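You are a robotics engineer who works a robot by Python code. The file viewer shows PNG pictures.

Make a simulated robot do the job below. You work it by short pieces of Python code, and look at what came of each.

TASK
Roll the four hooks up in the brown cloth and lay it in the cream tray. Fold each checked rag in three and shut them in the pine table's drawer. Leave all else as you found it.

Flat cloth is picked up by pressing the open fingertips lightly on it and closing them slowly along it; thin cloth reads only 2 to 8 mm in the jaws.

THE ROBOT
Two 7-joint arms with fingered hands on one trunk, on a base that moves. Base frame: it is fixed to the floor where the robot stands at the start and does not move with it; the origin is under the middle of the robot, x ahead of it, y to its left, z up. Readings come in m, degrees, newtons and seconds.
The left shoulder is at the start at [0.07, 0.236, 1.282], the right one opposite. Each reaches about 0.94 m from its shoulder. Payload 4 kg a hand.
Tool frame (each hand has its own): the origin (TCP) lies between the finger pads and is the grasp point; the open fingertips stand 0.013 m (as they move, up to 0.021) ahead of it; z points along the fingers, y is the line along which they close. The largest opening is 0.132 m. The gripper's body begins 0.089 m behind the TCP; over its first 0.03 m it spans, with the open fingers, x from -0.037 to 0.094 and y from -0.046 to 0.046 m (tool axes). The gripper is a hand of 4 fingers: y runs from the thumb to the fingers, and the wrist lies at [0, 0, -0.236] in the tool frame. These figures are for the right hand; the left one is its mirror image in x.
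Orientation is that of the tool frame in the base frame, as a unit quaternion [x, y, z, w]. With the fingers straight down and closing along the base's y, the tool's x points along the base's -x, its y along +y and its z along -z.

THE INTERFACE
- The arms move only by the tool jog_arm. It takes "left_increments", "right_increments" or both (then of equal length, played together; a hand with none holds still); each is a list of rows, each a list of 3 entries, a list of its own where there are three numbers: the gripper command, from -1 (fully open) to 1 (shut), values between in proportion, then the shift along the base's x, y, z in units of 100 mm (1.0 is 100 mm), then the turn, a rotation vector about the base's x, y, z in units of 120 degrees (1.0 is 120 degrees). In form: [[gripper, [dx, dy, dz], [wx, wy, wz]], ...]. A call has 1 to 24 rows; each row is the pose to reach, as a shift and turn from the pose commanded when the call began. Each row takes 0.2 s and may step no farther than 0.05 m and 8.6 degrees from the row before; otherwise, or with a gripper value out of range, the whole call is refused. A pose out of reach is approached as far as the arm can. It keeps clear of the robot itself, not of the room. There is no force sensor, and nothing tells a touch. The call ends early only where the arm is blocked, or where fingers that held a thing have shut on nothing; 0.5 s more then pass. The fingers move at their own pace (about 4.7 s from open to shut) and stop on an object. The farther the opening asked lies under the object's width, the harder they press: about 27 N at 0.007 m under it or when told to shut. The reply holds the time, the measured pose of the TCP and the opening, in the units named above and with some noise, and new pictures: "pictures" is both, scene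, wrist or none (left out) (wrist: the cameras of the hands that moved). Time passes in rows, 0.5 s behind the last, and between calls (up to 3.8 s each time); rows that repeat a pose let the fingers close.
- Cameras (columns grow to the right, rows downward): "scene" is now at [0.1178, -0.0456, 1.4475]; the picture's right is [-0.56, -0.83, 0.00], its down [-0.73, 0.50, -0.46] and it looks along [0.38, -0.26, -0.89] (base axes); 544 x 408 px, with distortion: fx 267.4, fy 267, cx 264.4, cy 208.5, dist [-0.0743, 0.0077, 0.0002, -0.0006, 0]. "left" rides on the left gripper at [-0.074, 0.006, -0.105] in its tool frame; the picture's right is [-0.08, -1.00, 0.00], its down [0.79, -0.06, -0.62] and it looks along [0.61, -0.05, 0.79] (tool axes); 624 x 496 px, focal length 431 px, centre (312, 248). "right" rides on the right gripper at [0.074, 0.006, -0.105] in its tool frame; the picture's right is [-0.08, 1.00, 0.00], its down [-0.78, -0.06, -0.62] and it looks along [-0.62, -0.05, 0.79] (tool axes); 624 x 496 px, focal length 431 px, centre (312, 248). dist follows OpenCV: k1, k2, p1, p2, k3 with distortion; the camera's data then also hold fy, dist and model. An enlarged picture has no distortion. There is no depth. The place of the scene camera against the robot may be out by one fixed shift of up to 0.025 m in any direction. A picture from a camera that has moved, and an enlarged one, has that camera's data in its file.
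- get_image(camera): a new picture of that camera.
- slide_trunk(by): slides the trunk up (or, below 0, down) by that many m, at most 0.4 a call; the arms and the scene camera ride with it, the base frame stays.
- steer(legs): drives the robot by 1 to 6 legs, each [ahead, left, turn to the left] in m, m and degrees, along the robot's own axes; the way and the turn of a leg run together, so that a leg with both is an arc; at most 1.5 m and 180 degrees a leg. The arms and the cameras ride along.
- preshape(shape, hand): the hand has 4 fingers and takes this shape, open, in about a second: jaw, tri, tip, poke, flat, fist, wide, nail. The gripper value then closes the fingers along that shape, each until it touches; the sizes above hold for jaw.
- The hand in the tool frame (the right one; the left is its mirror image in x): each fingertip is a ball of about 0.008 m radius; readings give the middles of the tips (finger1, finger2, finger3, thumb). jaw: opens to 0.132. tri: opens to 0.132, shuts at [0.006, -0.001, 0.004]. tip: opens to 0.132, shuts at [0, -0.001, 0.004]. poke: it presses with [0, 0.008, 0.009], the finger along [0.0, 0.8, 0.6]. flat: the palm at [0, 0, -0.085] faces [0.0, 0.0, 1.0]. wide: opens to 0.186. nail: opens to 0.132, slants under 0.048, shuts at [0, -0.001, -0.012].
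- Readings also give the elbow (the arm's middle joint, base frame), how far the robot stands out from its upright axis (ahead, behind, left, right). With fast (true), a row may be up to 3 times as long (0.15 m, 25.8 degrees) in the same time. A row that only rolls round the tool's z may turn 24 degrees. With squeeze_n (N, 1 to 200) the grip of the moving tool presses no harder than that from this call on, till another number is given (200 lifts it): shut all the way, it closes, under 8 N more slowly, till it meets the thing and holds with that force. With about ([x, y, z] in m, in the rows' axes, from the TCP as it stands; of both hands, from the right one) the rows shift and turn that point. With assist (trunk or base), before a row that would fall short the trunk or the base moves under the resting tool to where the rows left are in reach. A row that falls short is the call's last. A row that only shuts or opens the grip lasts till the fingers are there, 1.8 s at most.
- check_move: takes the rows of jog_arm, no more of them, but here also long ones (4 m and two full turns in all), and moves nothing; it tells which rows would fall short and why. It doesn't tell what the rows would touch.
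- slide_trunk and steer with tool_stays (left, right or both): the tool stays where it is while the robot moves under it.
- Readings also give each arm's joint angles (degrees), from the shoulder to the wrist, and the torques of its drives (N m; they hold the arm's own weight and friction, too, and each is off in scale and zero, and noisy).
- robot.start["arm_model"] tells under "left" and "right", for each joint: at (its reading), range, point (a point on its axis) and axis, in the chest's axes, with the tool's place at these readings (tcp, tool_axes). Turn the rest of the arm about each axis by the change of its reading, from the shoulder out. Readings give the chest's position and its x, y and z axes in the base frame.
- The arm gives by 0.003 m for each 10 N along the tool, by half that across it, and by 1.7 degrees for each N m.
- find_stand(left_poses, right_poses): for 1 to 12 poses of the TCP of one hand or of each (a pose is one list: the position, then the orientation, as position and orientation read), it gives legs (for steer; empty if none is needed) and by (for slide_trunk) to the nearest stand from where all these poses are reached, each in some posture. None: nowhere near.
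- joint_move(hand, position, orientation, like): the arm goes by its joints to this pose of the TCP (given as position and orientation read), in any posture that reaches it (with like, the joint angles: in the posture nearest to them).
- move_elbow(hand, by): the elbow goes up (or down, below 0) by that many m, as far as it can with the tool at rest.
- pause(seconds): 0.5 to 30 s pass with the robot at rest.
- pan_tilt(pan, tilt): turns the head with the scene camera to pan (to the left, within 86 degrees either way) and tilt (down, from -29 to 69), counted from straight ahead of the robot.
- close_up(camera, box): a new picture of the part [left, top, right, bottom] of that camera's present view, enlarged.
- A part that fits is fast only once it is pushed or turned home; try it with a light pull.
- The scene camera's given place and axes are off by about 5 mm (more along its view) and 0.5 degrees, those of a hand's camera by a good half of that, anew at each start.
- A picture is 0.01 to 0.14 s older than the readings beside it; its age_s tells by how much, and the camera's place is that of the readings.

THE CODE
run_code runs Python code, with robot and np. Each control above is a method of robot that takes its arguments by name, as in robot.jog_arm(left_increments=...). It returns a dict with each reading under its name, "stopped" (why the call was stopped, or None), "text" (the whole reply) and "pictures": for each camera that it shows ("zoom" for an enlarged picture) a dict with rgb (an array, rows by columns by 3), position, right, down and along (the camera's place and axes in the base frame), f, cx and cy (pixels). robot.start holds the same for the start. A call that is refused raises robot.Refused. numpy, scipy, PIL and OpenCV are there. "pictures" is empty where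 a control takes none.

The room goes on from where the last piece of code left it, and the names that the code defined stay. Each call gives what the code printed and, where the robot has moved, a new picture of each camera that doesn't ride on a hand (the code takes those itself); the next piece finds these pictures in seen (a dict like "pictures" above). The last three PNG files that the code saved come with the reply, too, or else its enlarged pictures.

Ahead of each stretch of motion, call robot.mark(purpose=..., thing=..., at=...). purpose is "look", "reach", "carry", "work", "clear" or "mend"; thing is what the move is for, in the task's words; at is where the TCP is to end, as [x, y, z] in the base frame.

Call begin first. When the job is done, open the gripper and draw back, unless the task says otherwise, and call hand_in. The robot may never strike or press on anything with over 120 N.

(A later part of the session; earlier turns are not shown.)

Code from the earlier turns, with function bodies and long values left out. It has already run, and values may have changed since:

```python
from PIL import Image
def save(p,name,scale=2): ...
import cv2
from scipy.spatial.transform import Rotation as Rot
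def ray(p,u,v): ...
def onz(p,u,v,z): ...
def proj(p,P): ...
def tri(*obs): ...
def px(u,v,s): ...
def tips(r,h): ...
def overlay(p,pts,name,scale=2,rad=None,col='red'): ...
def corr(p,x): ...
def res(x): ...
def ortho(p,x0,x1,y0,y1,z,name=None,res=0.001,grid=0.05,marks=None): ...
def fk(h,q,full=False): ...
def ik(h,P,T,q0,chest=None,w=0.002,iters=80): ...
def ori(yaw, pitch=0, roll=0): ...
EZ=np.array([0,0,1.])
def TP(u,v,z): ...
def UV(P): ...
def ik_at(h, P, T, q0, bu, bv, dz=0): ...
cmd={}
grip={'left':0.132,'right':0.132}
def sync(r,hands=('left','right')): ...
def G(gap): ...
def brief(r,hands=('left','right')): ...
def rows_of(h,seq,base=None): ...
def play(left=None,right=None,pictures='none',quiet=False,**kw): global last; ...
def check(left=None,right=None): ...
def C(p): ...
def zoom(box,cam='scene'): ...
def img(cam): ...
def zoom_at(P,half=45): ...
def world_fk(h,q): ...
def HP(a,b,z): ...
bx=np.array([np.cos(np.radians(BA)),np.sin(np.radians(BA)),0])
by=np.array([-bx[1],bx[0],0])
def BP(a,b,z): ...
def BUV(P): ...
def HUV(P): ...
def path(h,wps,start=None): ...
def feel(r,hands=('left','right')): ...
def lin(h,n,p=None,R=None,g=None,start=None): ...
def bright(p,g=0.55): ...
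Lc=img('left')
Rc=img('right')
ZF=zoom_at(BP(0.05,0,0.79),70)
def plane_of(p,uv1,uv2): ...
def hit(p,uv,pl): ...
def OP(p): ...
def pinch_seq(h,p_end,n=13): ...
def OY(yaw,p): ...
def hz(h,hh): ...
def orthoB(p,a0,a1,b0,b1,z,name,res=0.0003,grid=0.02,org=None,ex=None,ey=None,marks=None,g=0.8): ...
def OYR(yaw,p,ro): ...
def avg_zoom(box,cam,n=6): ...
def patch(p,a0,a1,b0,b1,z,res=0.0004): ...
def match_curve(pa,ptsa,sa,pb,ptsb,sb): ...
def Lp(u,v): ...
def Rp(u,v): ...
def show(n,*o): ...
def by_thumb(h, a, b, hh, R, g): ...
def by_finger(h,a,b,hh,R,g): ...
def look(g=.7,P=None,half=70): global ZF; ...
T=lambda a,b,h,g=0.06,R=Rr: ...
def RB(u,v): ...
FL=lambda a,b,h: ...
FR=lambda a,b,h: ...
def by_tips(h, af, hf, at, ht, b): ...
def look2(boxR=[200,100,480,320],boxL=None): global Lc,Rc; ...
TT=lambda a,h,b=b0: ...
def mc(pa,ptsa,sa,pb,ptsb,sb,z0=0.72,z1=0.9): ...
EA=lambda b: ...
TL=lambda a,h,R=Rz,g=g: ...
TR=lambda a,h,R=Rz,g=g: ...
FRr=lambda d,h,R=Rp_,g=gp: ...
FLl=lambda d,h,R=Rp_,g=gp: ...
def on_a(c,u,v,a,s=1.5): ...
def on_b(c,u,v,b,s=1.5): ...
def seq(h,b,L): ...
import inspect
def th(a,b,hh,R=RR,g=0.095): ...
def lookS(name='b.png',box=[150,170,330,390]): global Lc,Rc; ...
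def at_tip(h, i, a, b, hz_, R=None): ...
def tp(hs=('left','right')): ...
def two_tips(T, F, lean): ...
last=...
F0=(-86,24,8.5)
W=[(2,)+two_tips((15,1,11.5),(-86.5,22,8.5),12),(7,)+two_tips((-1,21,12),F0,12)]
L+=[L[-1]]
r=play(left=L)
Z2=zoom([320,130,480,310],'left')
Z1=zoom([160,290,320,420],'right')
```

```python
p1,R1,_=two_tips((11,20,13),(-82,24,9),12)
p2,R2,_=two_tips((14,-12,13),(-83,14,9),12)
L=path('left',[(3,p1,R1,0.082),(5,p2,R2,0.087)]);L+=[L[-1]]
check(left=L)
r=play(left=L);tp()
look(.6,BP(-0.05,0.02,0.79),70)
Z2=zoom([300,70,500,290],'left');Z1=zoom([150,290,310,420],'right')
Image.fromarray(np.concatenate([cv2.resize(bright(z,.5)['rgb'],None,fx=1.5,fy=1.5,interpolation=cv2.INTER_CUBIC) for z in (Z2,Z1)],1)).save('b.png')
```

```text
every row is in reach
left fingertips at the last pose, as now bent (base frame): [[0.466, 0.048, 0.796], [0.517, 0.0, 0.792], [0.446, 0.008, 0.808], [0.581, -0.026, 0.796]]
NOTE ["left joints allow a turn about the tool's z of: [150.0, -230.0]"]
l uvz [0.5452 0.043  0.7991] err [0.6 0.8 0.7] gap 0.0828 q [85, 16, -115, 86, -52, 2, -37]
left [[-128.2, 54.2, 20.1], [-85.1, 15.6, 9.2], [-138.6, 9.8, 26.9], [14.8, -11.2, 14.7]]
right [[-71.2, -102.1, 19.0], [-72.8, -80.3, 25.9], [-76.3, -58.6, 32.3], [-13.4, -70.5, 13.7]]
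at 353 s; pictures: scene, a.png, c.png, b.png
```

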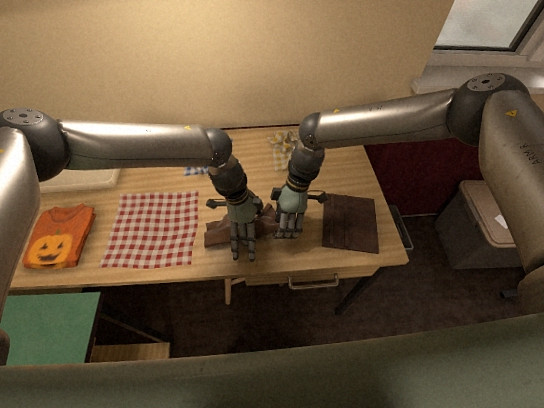

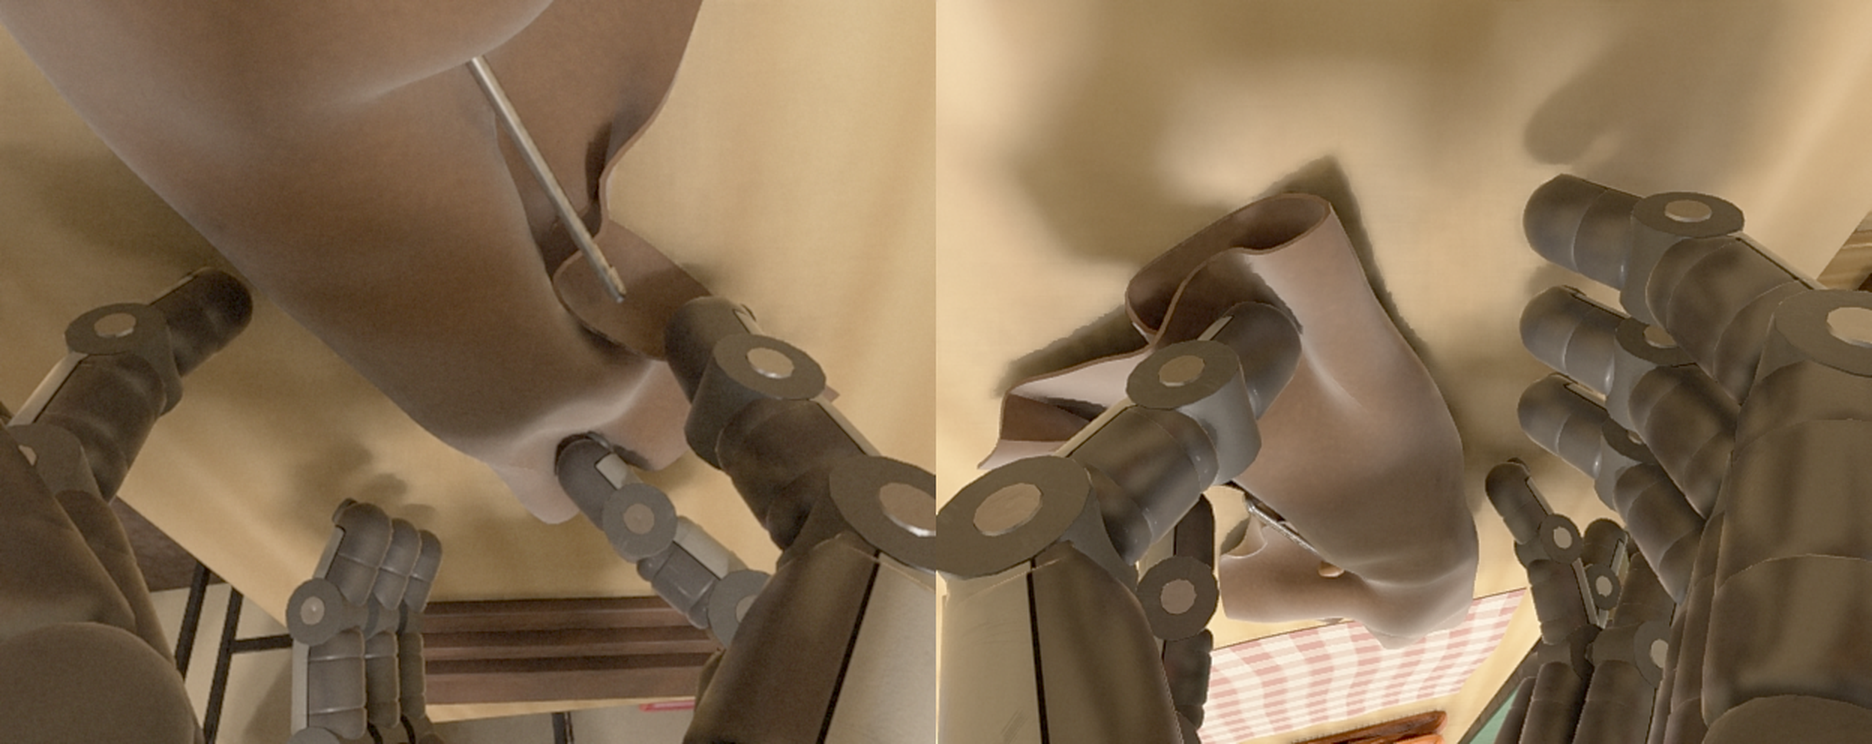

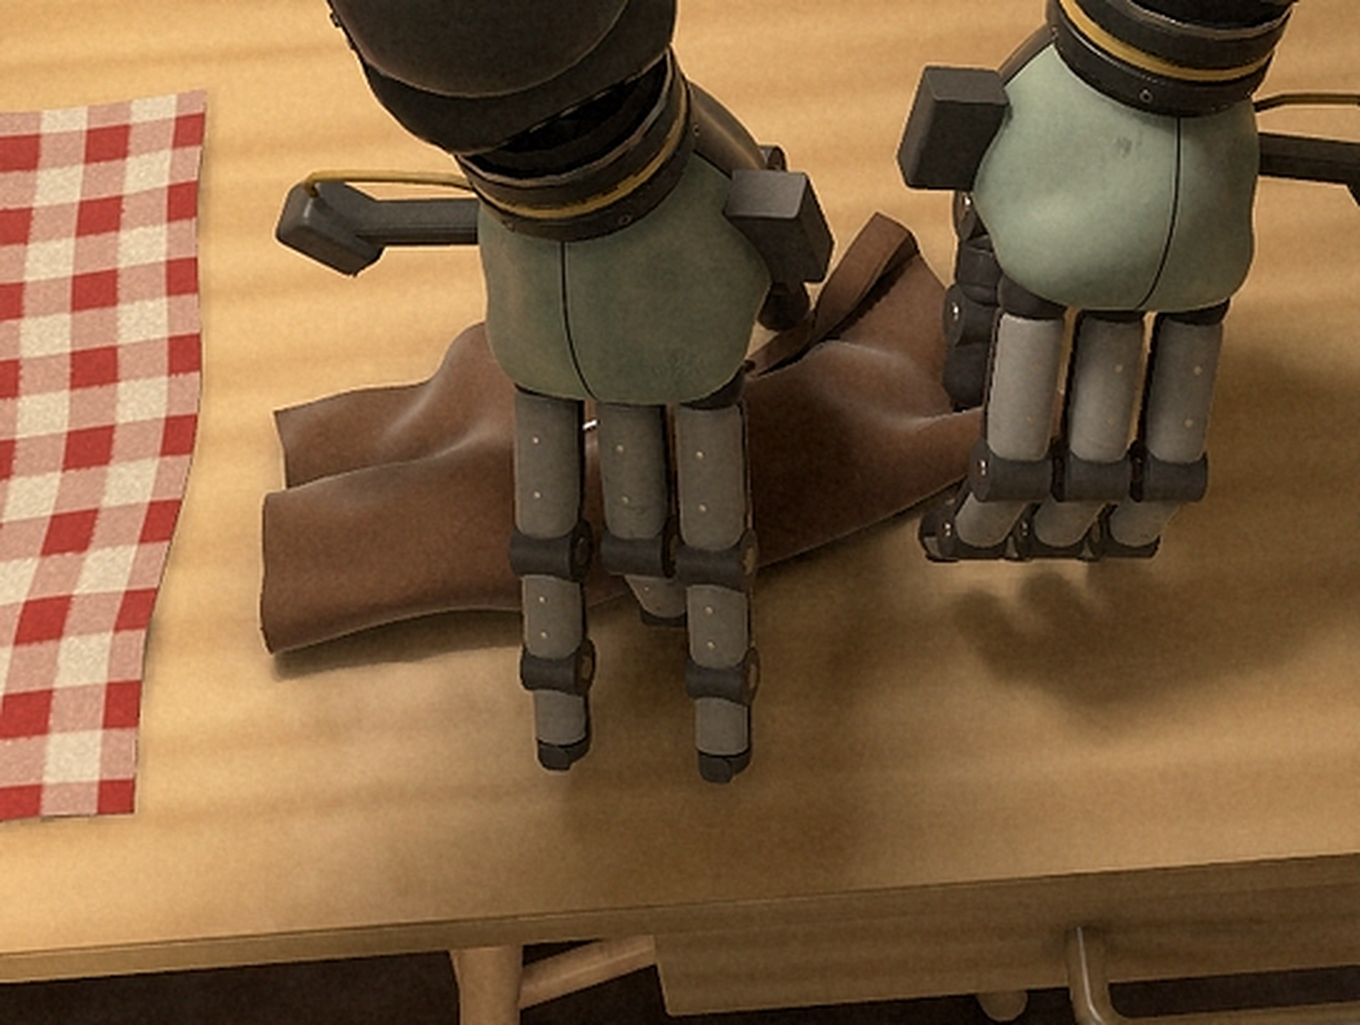

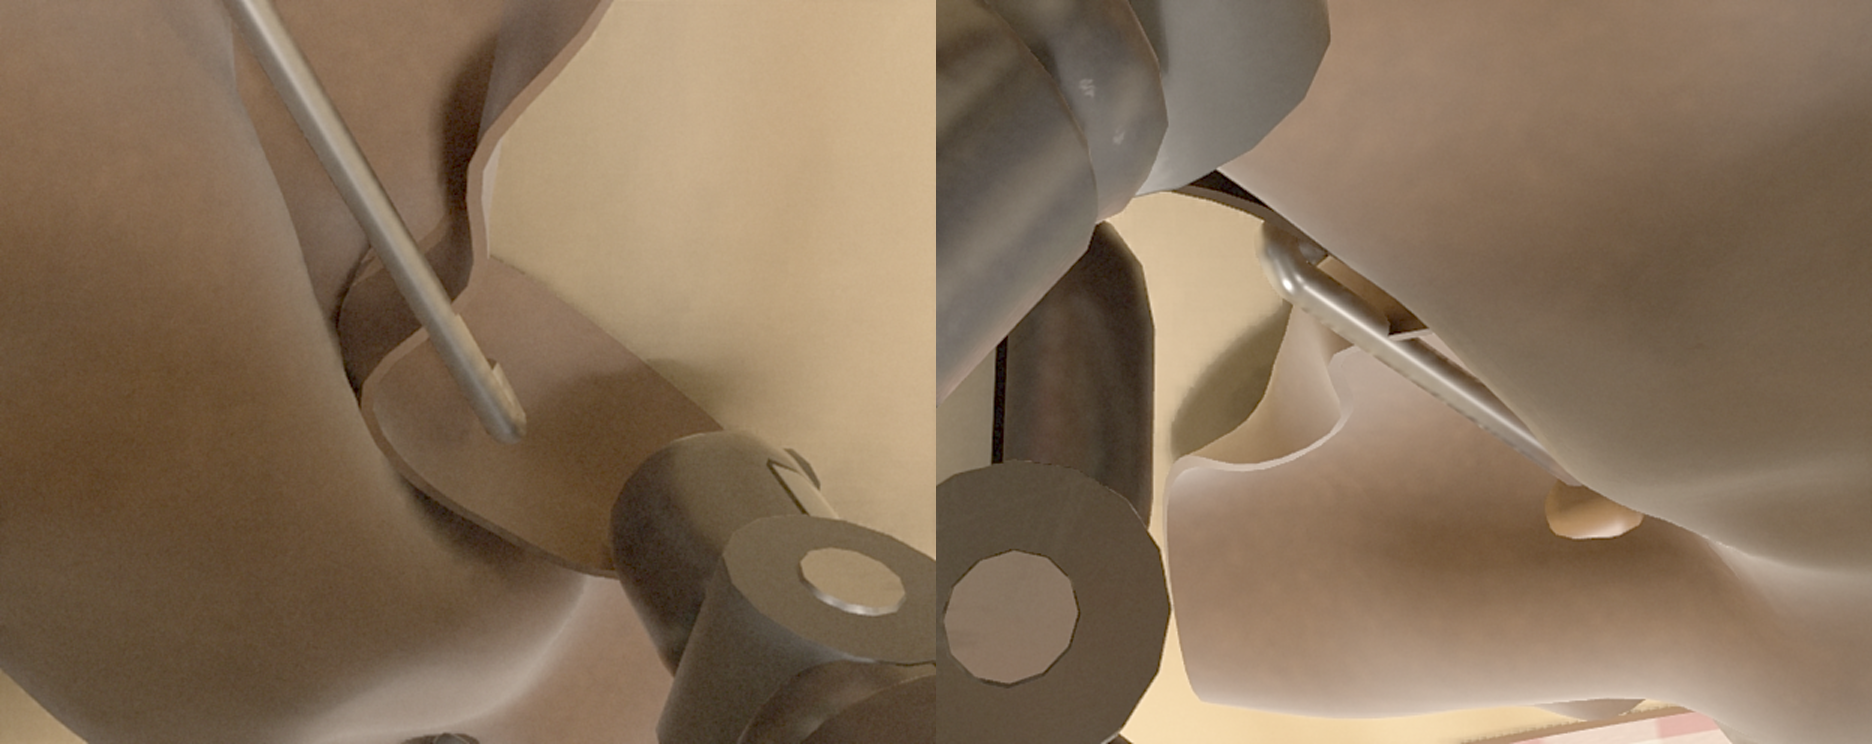

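```python
show('tip',(Z2,*px(516,432,1.5)),(Z1,*px(1268-936,250,1.5)))
for X,e in mc(Z2,[(258,8),(370,218),(480,395)],1.5,Z1,[(1290-936,285),(1580-936,480)],1.5): print(np.round(BUV(X)*1000-[0,0,783],1),e)
# calibration between the two hands: the left thumb's joint disc seen by both
show('disc',(Z2,*px(852,580,1.5)),(Z1,*px(1010-936,618,1.5)))
for h,z in(('L',Z2),('R',Z1)): print(h,proj(z,tips(last,'left')[3])*1.5)
for hh in(8,11,14,17):print(hh,np.round(BUV(onz(Z2,*px(516,432,1.5),0.783+hh/1e3))*1000,1))
orthoB(ZF,-0.14,0.07,-0.12,0.16,0.797,'c.png',res=0.00025)
```

```text
tip [-4.  5. 12.] [0.0002, 0.0002]
[-20.6  48.3  12.3] 0.0001
[-14.8  31.2  13.6] 0.0001
[-7.3 12.2 14. ] 0.0001
disc [17.  8. 35.] [0.0003, 0.0003]
L [[728.2009 548.9977]]
R [[ 42.6577 235.5335]]
8 [ -3.4   1.2 791. ]
11 [ -3.9   4.3 794. ]
14 [ -4.4   7.3 797. ]
17 [ -4.9  10.3 800. ]
at 353 s; pictures: c.png
```

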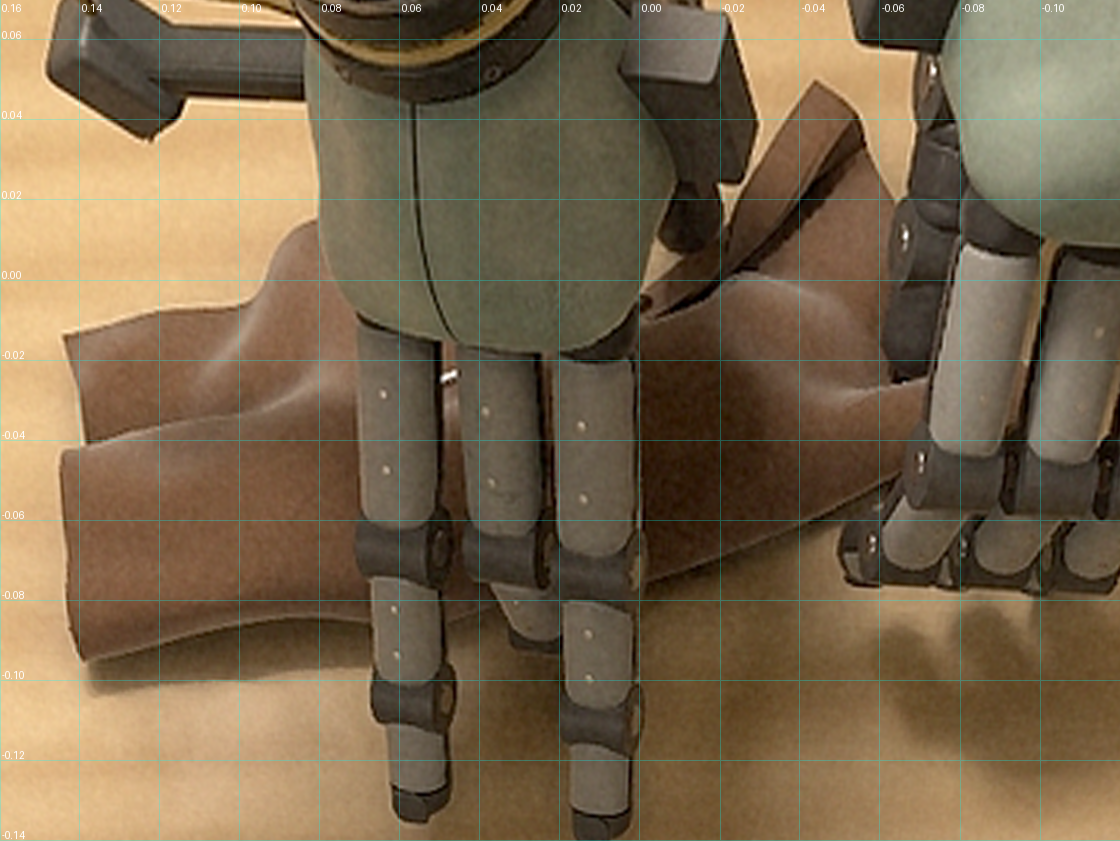

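```python
def thumb_yaw(T,yaw,lean=12,hf=9,d=103):
    F=(T[0]+d*np.cos(np.radians(yaw)),T[1]+d*np.sin(np.radians(yaw)),hf)
    p,R,g=two_tips(T,F,lean)
    return at_tip('left',3,T[0],T[1],T[2],R),R
W=[(3,)+thumb_yaw((3.5,-11,13.5),155)+(None,),(2,)+thumb_yaw((1.3,-5,13.5),154)+(None,),(6,)+thumb_yaw((-5.5,14,13.5),151)+(None,)]
L=path('left',W);check(left=L)
r=play(left=L);tp();feel(r)
look(.6,BP(-0.05,0.02,0.79),70)
Z2=zoom([300,70,500,290],'left');Z1=zoom([150,290,310,420],'right')
Image.fromarray(np.concatenate([cv2.resize(bright(z,.5)['rgb'],None,fx=1.5,fy=1.5,interpolation=cv2.INTER_CUBIC) for z in (Z2,Z1)],1)).save('b.png')
```

```text
every row is in reach
left fingertips at the last pose, as now bent (base frame): [[0.468, 0.11, 0.801], [0.495, 0.058, 0.79], [0.444, 0.071, 0.807], [0.579, -0.004, 0.796]]
NOTE ["left joints allow a turn about the tool's z of: [130.0, -240.0]"]
l uvz [0.5318 0.0806 0.7975] err [ 0.8  0.  -0.1] gap 0.085 q [88, 20, -120, 90, -50, 6, -51]
left [[-127.8, 112.2, 17.8], [-95.2, 64.2, 7.3], [-148.5, 71.6, 24.8], [-2.4, 14.1, 14.1]]
right [[-71.2, -102.0, 18.9], [-72.8, -80.2, 25.8], [-76.3, -58.5, 32.2], [-13.5, -70.4, 13.6]]
l tq [18.79, 1.5, 7.15, -0.02, -0.5, 0.0, -0.08] tips [[102.4, -13.0], [51.2, 5.0], [100.7, -10.1], [-54.4, 2.8]]
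r tq [22.07, 0.72, 6.2, -0.95, -0.15, -0.09, 0.07] tips [[30.1, 5.1], [29.8, 4.6], [31.2, 5.0], [-31.6, 4.4]]
at 359 s; pictures: scene, a.png, c.png, b.png
```

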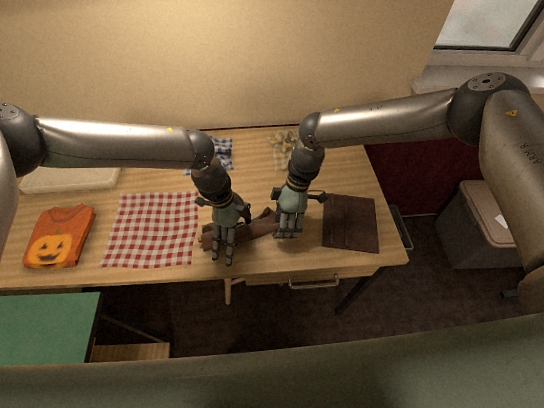

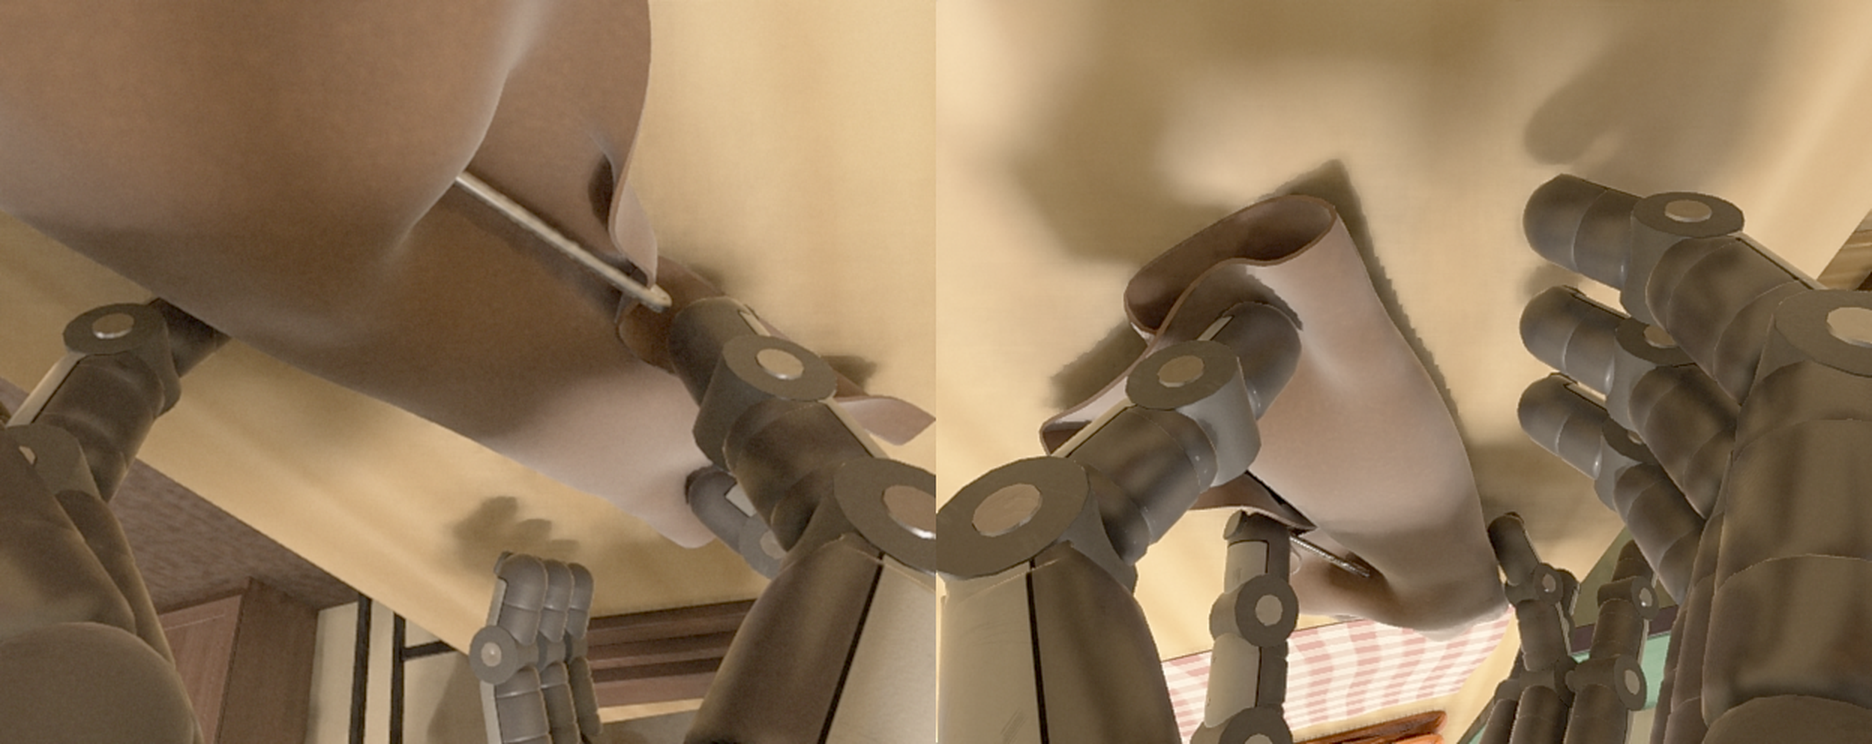

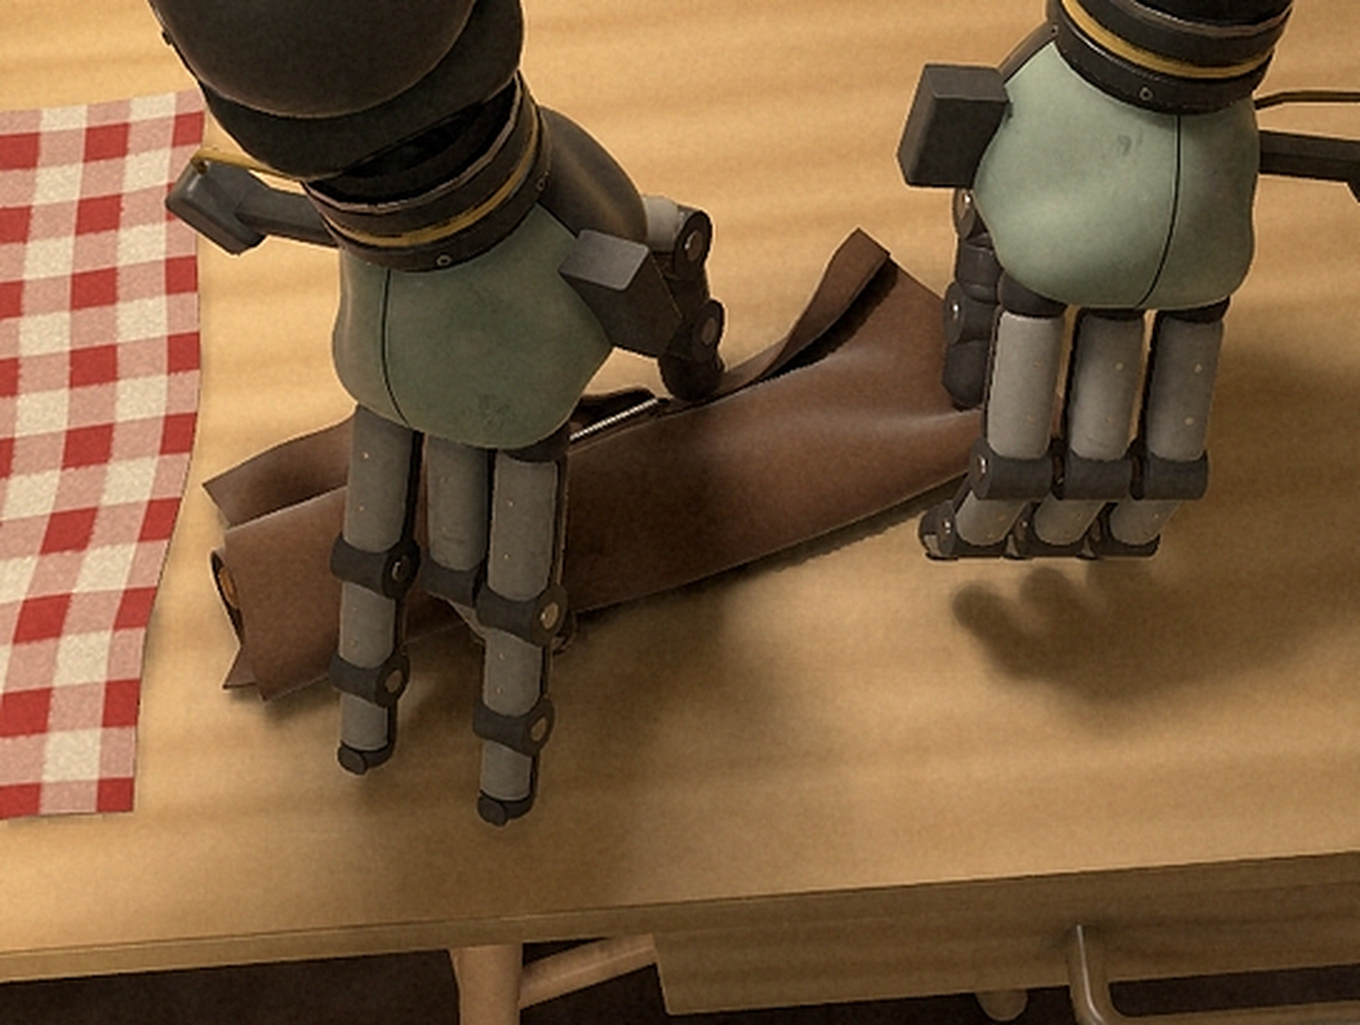

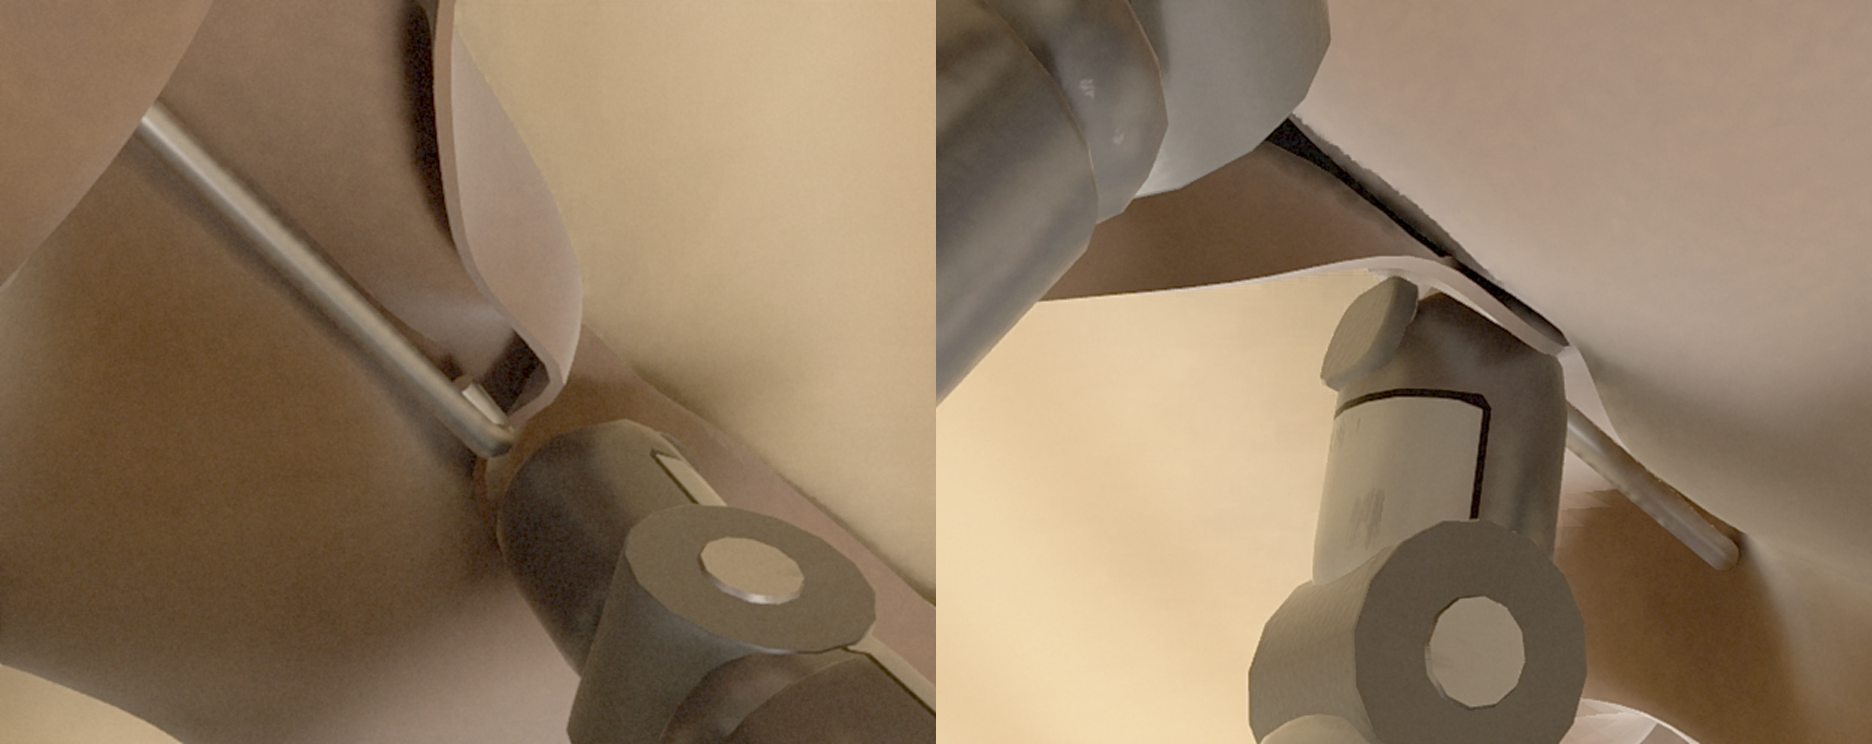

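```python
for X,e in mc(Z2,[(148,118),(320,280),(470,425)],1.5,Z1,[(1500-936,355),(1780-936,598)],1.5): print(np.round(BUV(X)*1000-[0,0,783],1),e)
show('entry',(Z2,*px(140,112,1.5)),(Z1,*px(1725-936,553,1.5)))
W=[(8,)+thumb_yaw((-11.5,31,13.5),152)+(None,)]
L=path('left',W)
r=play(left=L);tp();feel(r)
look(.6,BP(-0.05,0.03,0.79),70)
Z2=zoom([300,70,500,290],'left');Z1=zoom([170,290,330,420],'right')
Image.fromarray(np.concatenate([cv2.resize(bright(z,.5)['rgb'],None,fx=1.5,fy=1.5,interpolation=cv2.INTER_CUBIC) for z in (Z2,Z1)],1)).save('b.png')
```

```text
[-34.9  75.6  10.3] 0.0003
[-28.8  57.3  10.9] 0.0001
[-22.4  37.7  11.8] 0.0001
entry [-38.  79.  17.] [0.0036, 0.0036]
NOTE ["left joints allow a turn about the tool's z of: [130.0, -240.0]"]
l uvz [0.5239 0.0976 0.7968] err [ 1.2  0.5 -0.2] gap 0.0645 q [88, 23, -120, 92, -50, 5, -51]
left [[-133.6, 124.5, 11.7], [-95.2, 75.5, 5.7], [-155.7, 86.2, 22.5], [-22.0, 37.3, 11.3]]
right [[-71.4, -101.7, 18.7], [-73.0, -79.9, 25.6], [-76.4, -58.2, 32.0], [-12.2, -71.4, 14.2]]
l tq [18.74, 1.5, 7.64, 0.74, -0.05, -0.04, -0.1] tips [[98.0, -7.3], [41.3, 6.4], [98.8, -8.5], [-41.4, 4.3]]
r tq [22.47, 0.69, 6.46, -1.02, -0.17, -0.03, 0.06] tips [[30.1, 5.1], [29.8, 4.6], [31.2, 5.0], [-32.6, 3.0]]
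at 368 s; pictures: scene, a.png, c.png, b.png
```

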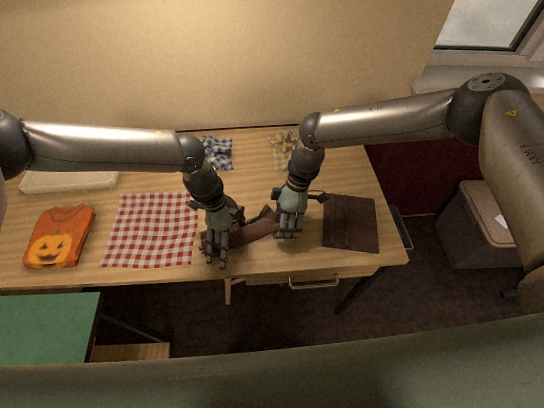

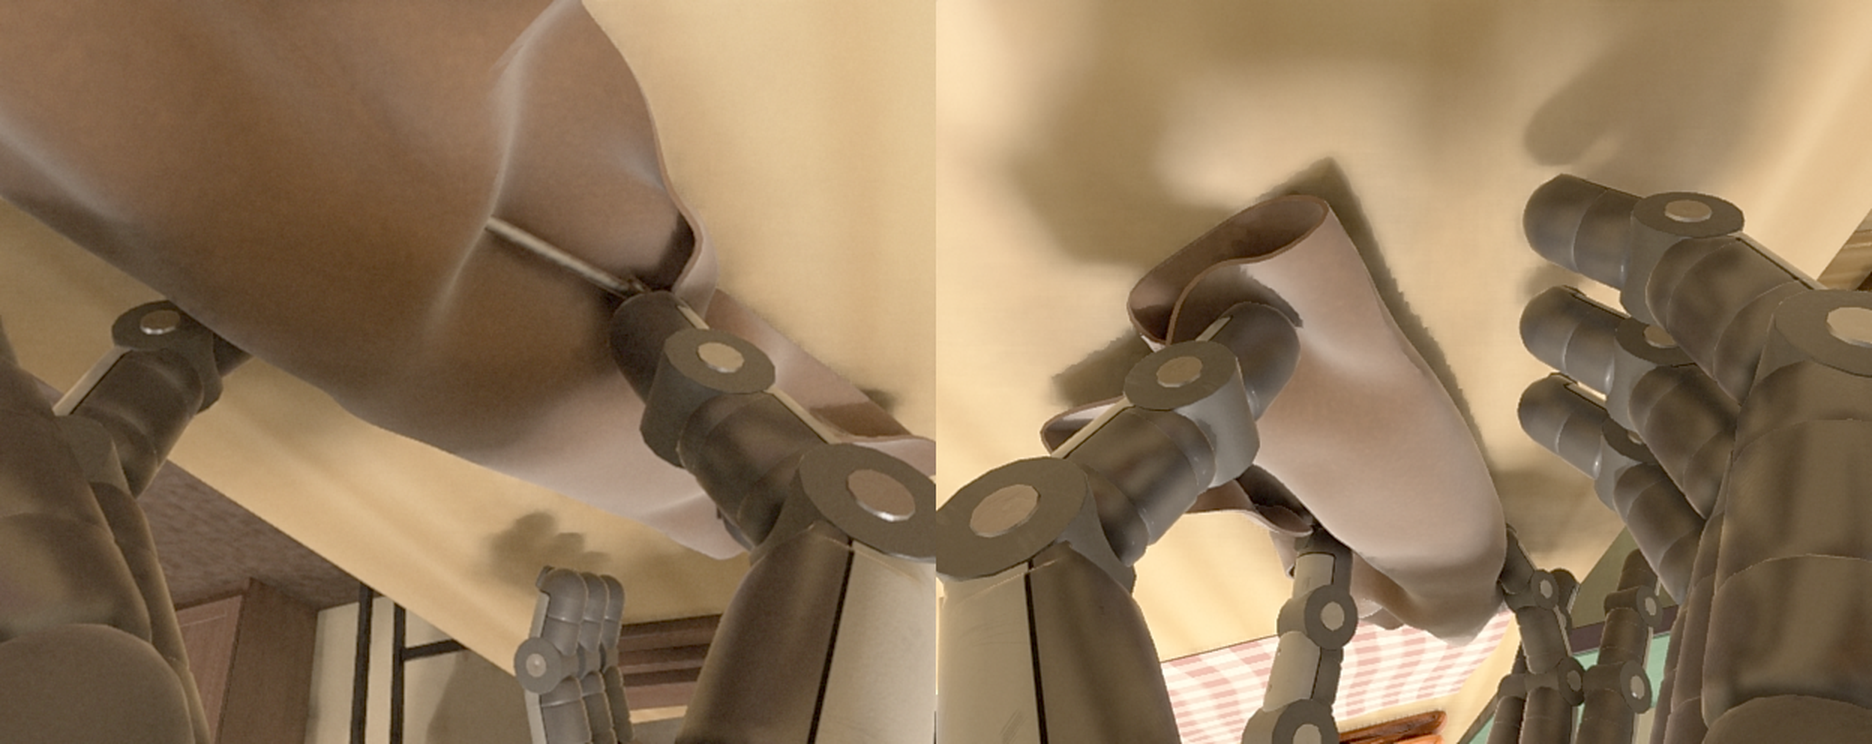

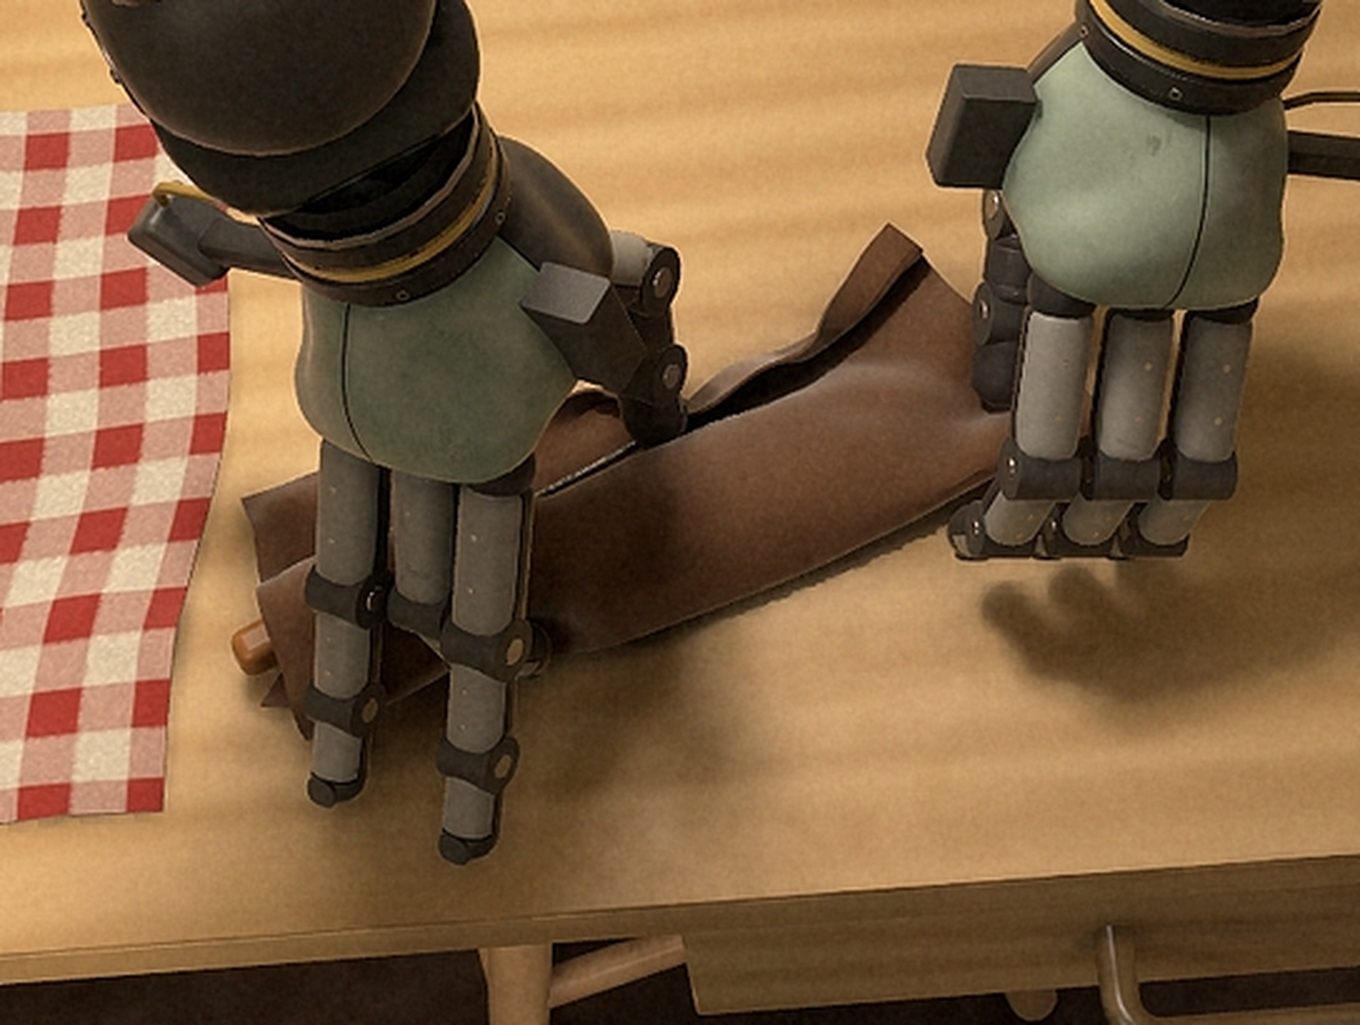

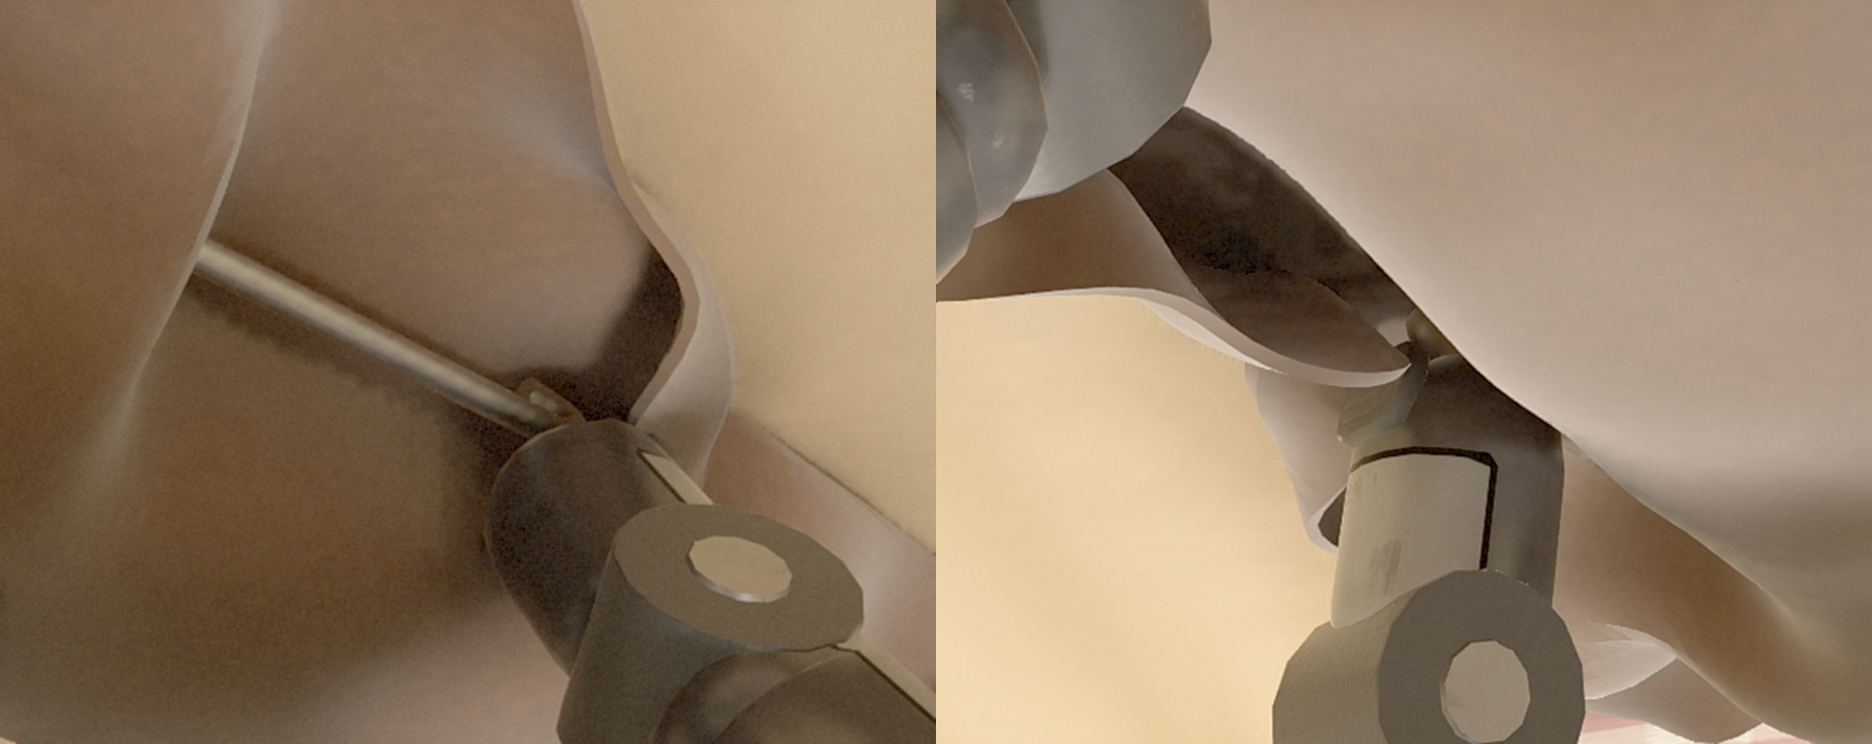

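```python
Rn=Rot.from_rotvec(cmd['left'][1][:,0]*np.radians(0)).as_matrix()@cmd['left'][1]
d_=-0.0048*bx+0.012*by-0.0005*EZ
L=lin('left',6,cmd['left'][0]+d_)
r=play(left=L);tp();feel(r)
look(.6,BP(-0.05,0.05,0.79),70)
Z2=zoom([280,70,480,290],'left');Z1=zoom([190,300,350,430],'right')
Image.fromarray(np.concatenate([cv2.resize(bright(z,.5)['rgb'],None,fx=1.5,fy=1.5,interpolation=cv2.INTER_CUBIC) for z in (Z2,Z1)],1)).save('b.png')
```

```text
NOTE ["left joints allow a turn about the tool's z of: [130.0, -240.0]"]
l uvz [0.5194 0.1091 0.7966] err [ 1.1 -0.1  0.1] gap 0.0643 q [88, 25, -120, 94, -49, 4, -51]
left [[-138.8, 135.4, 11.7], [-100.0, 86.7, 5.5], [-160.6, 96.9, 22.3], [-28.2, 49.2, 11.4]]
right [[-71.5, -101.8, 18.3], [-73.1, -80.0, 25.2], [-76.5, -58.2, 31.6], [-12.3, -71.4, 13.8]]
l tq [18.33, 1.36, 7.39, 0.91, 0.01, -0.13, -0.13] tips [[98.0, -7.3], [41.3, 6.4], [98.8, -8.5], [-39.9, 4.0]]
r tq [22.15, 0.37, 6.43, -1.14, -0.18, 0.08, 0.04] tips [[30.1, 5.1], [29.8, 4.6], [31.2, 5.0], [-32.6, 3.0]]
at 375 s; pictures: scene, a.png, c.png, b.png
```

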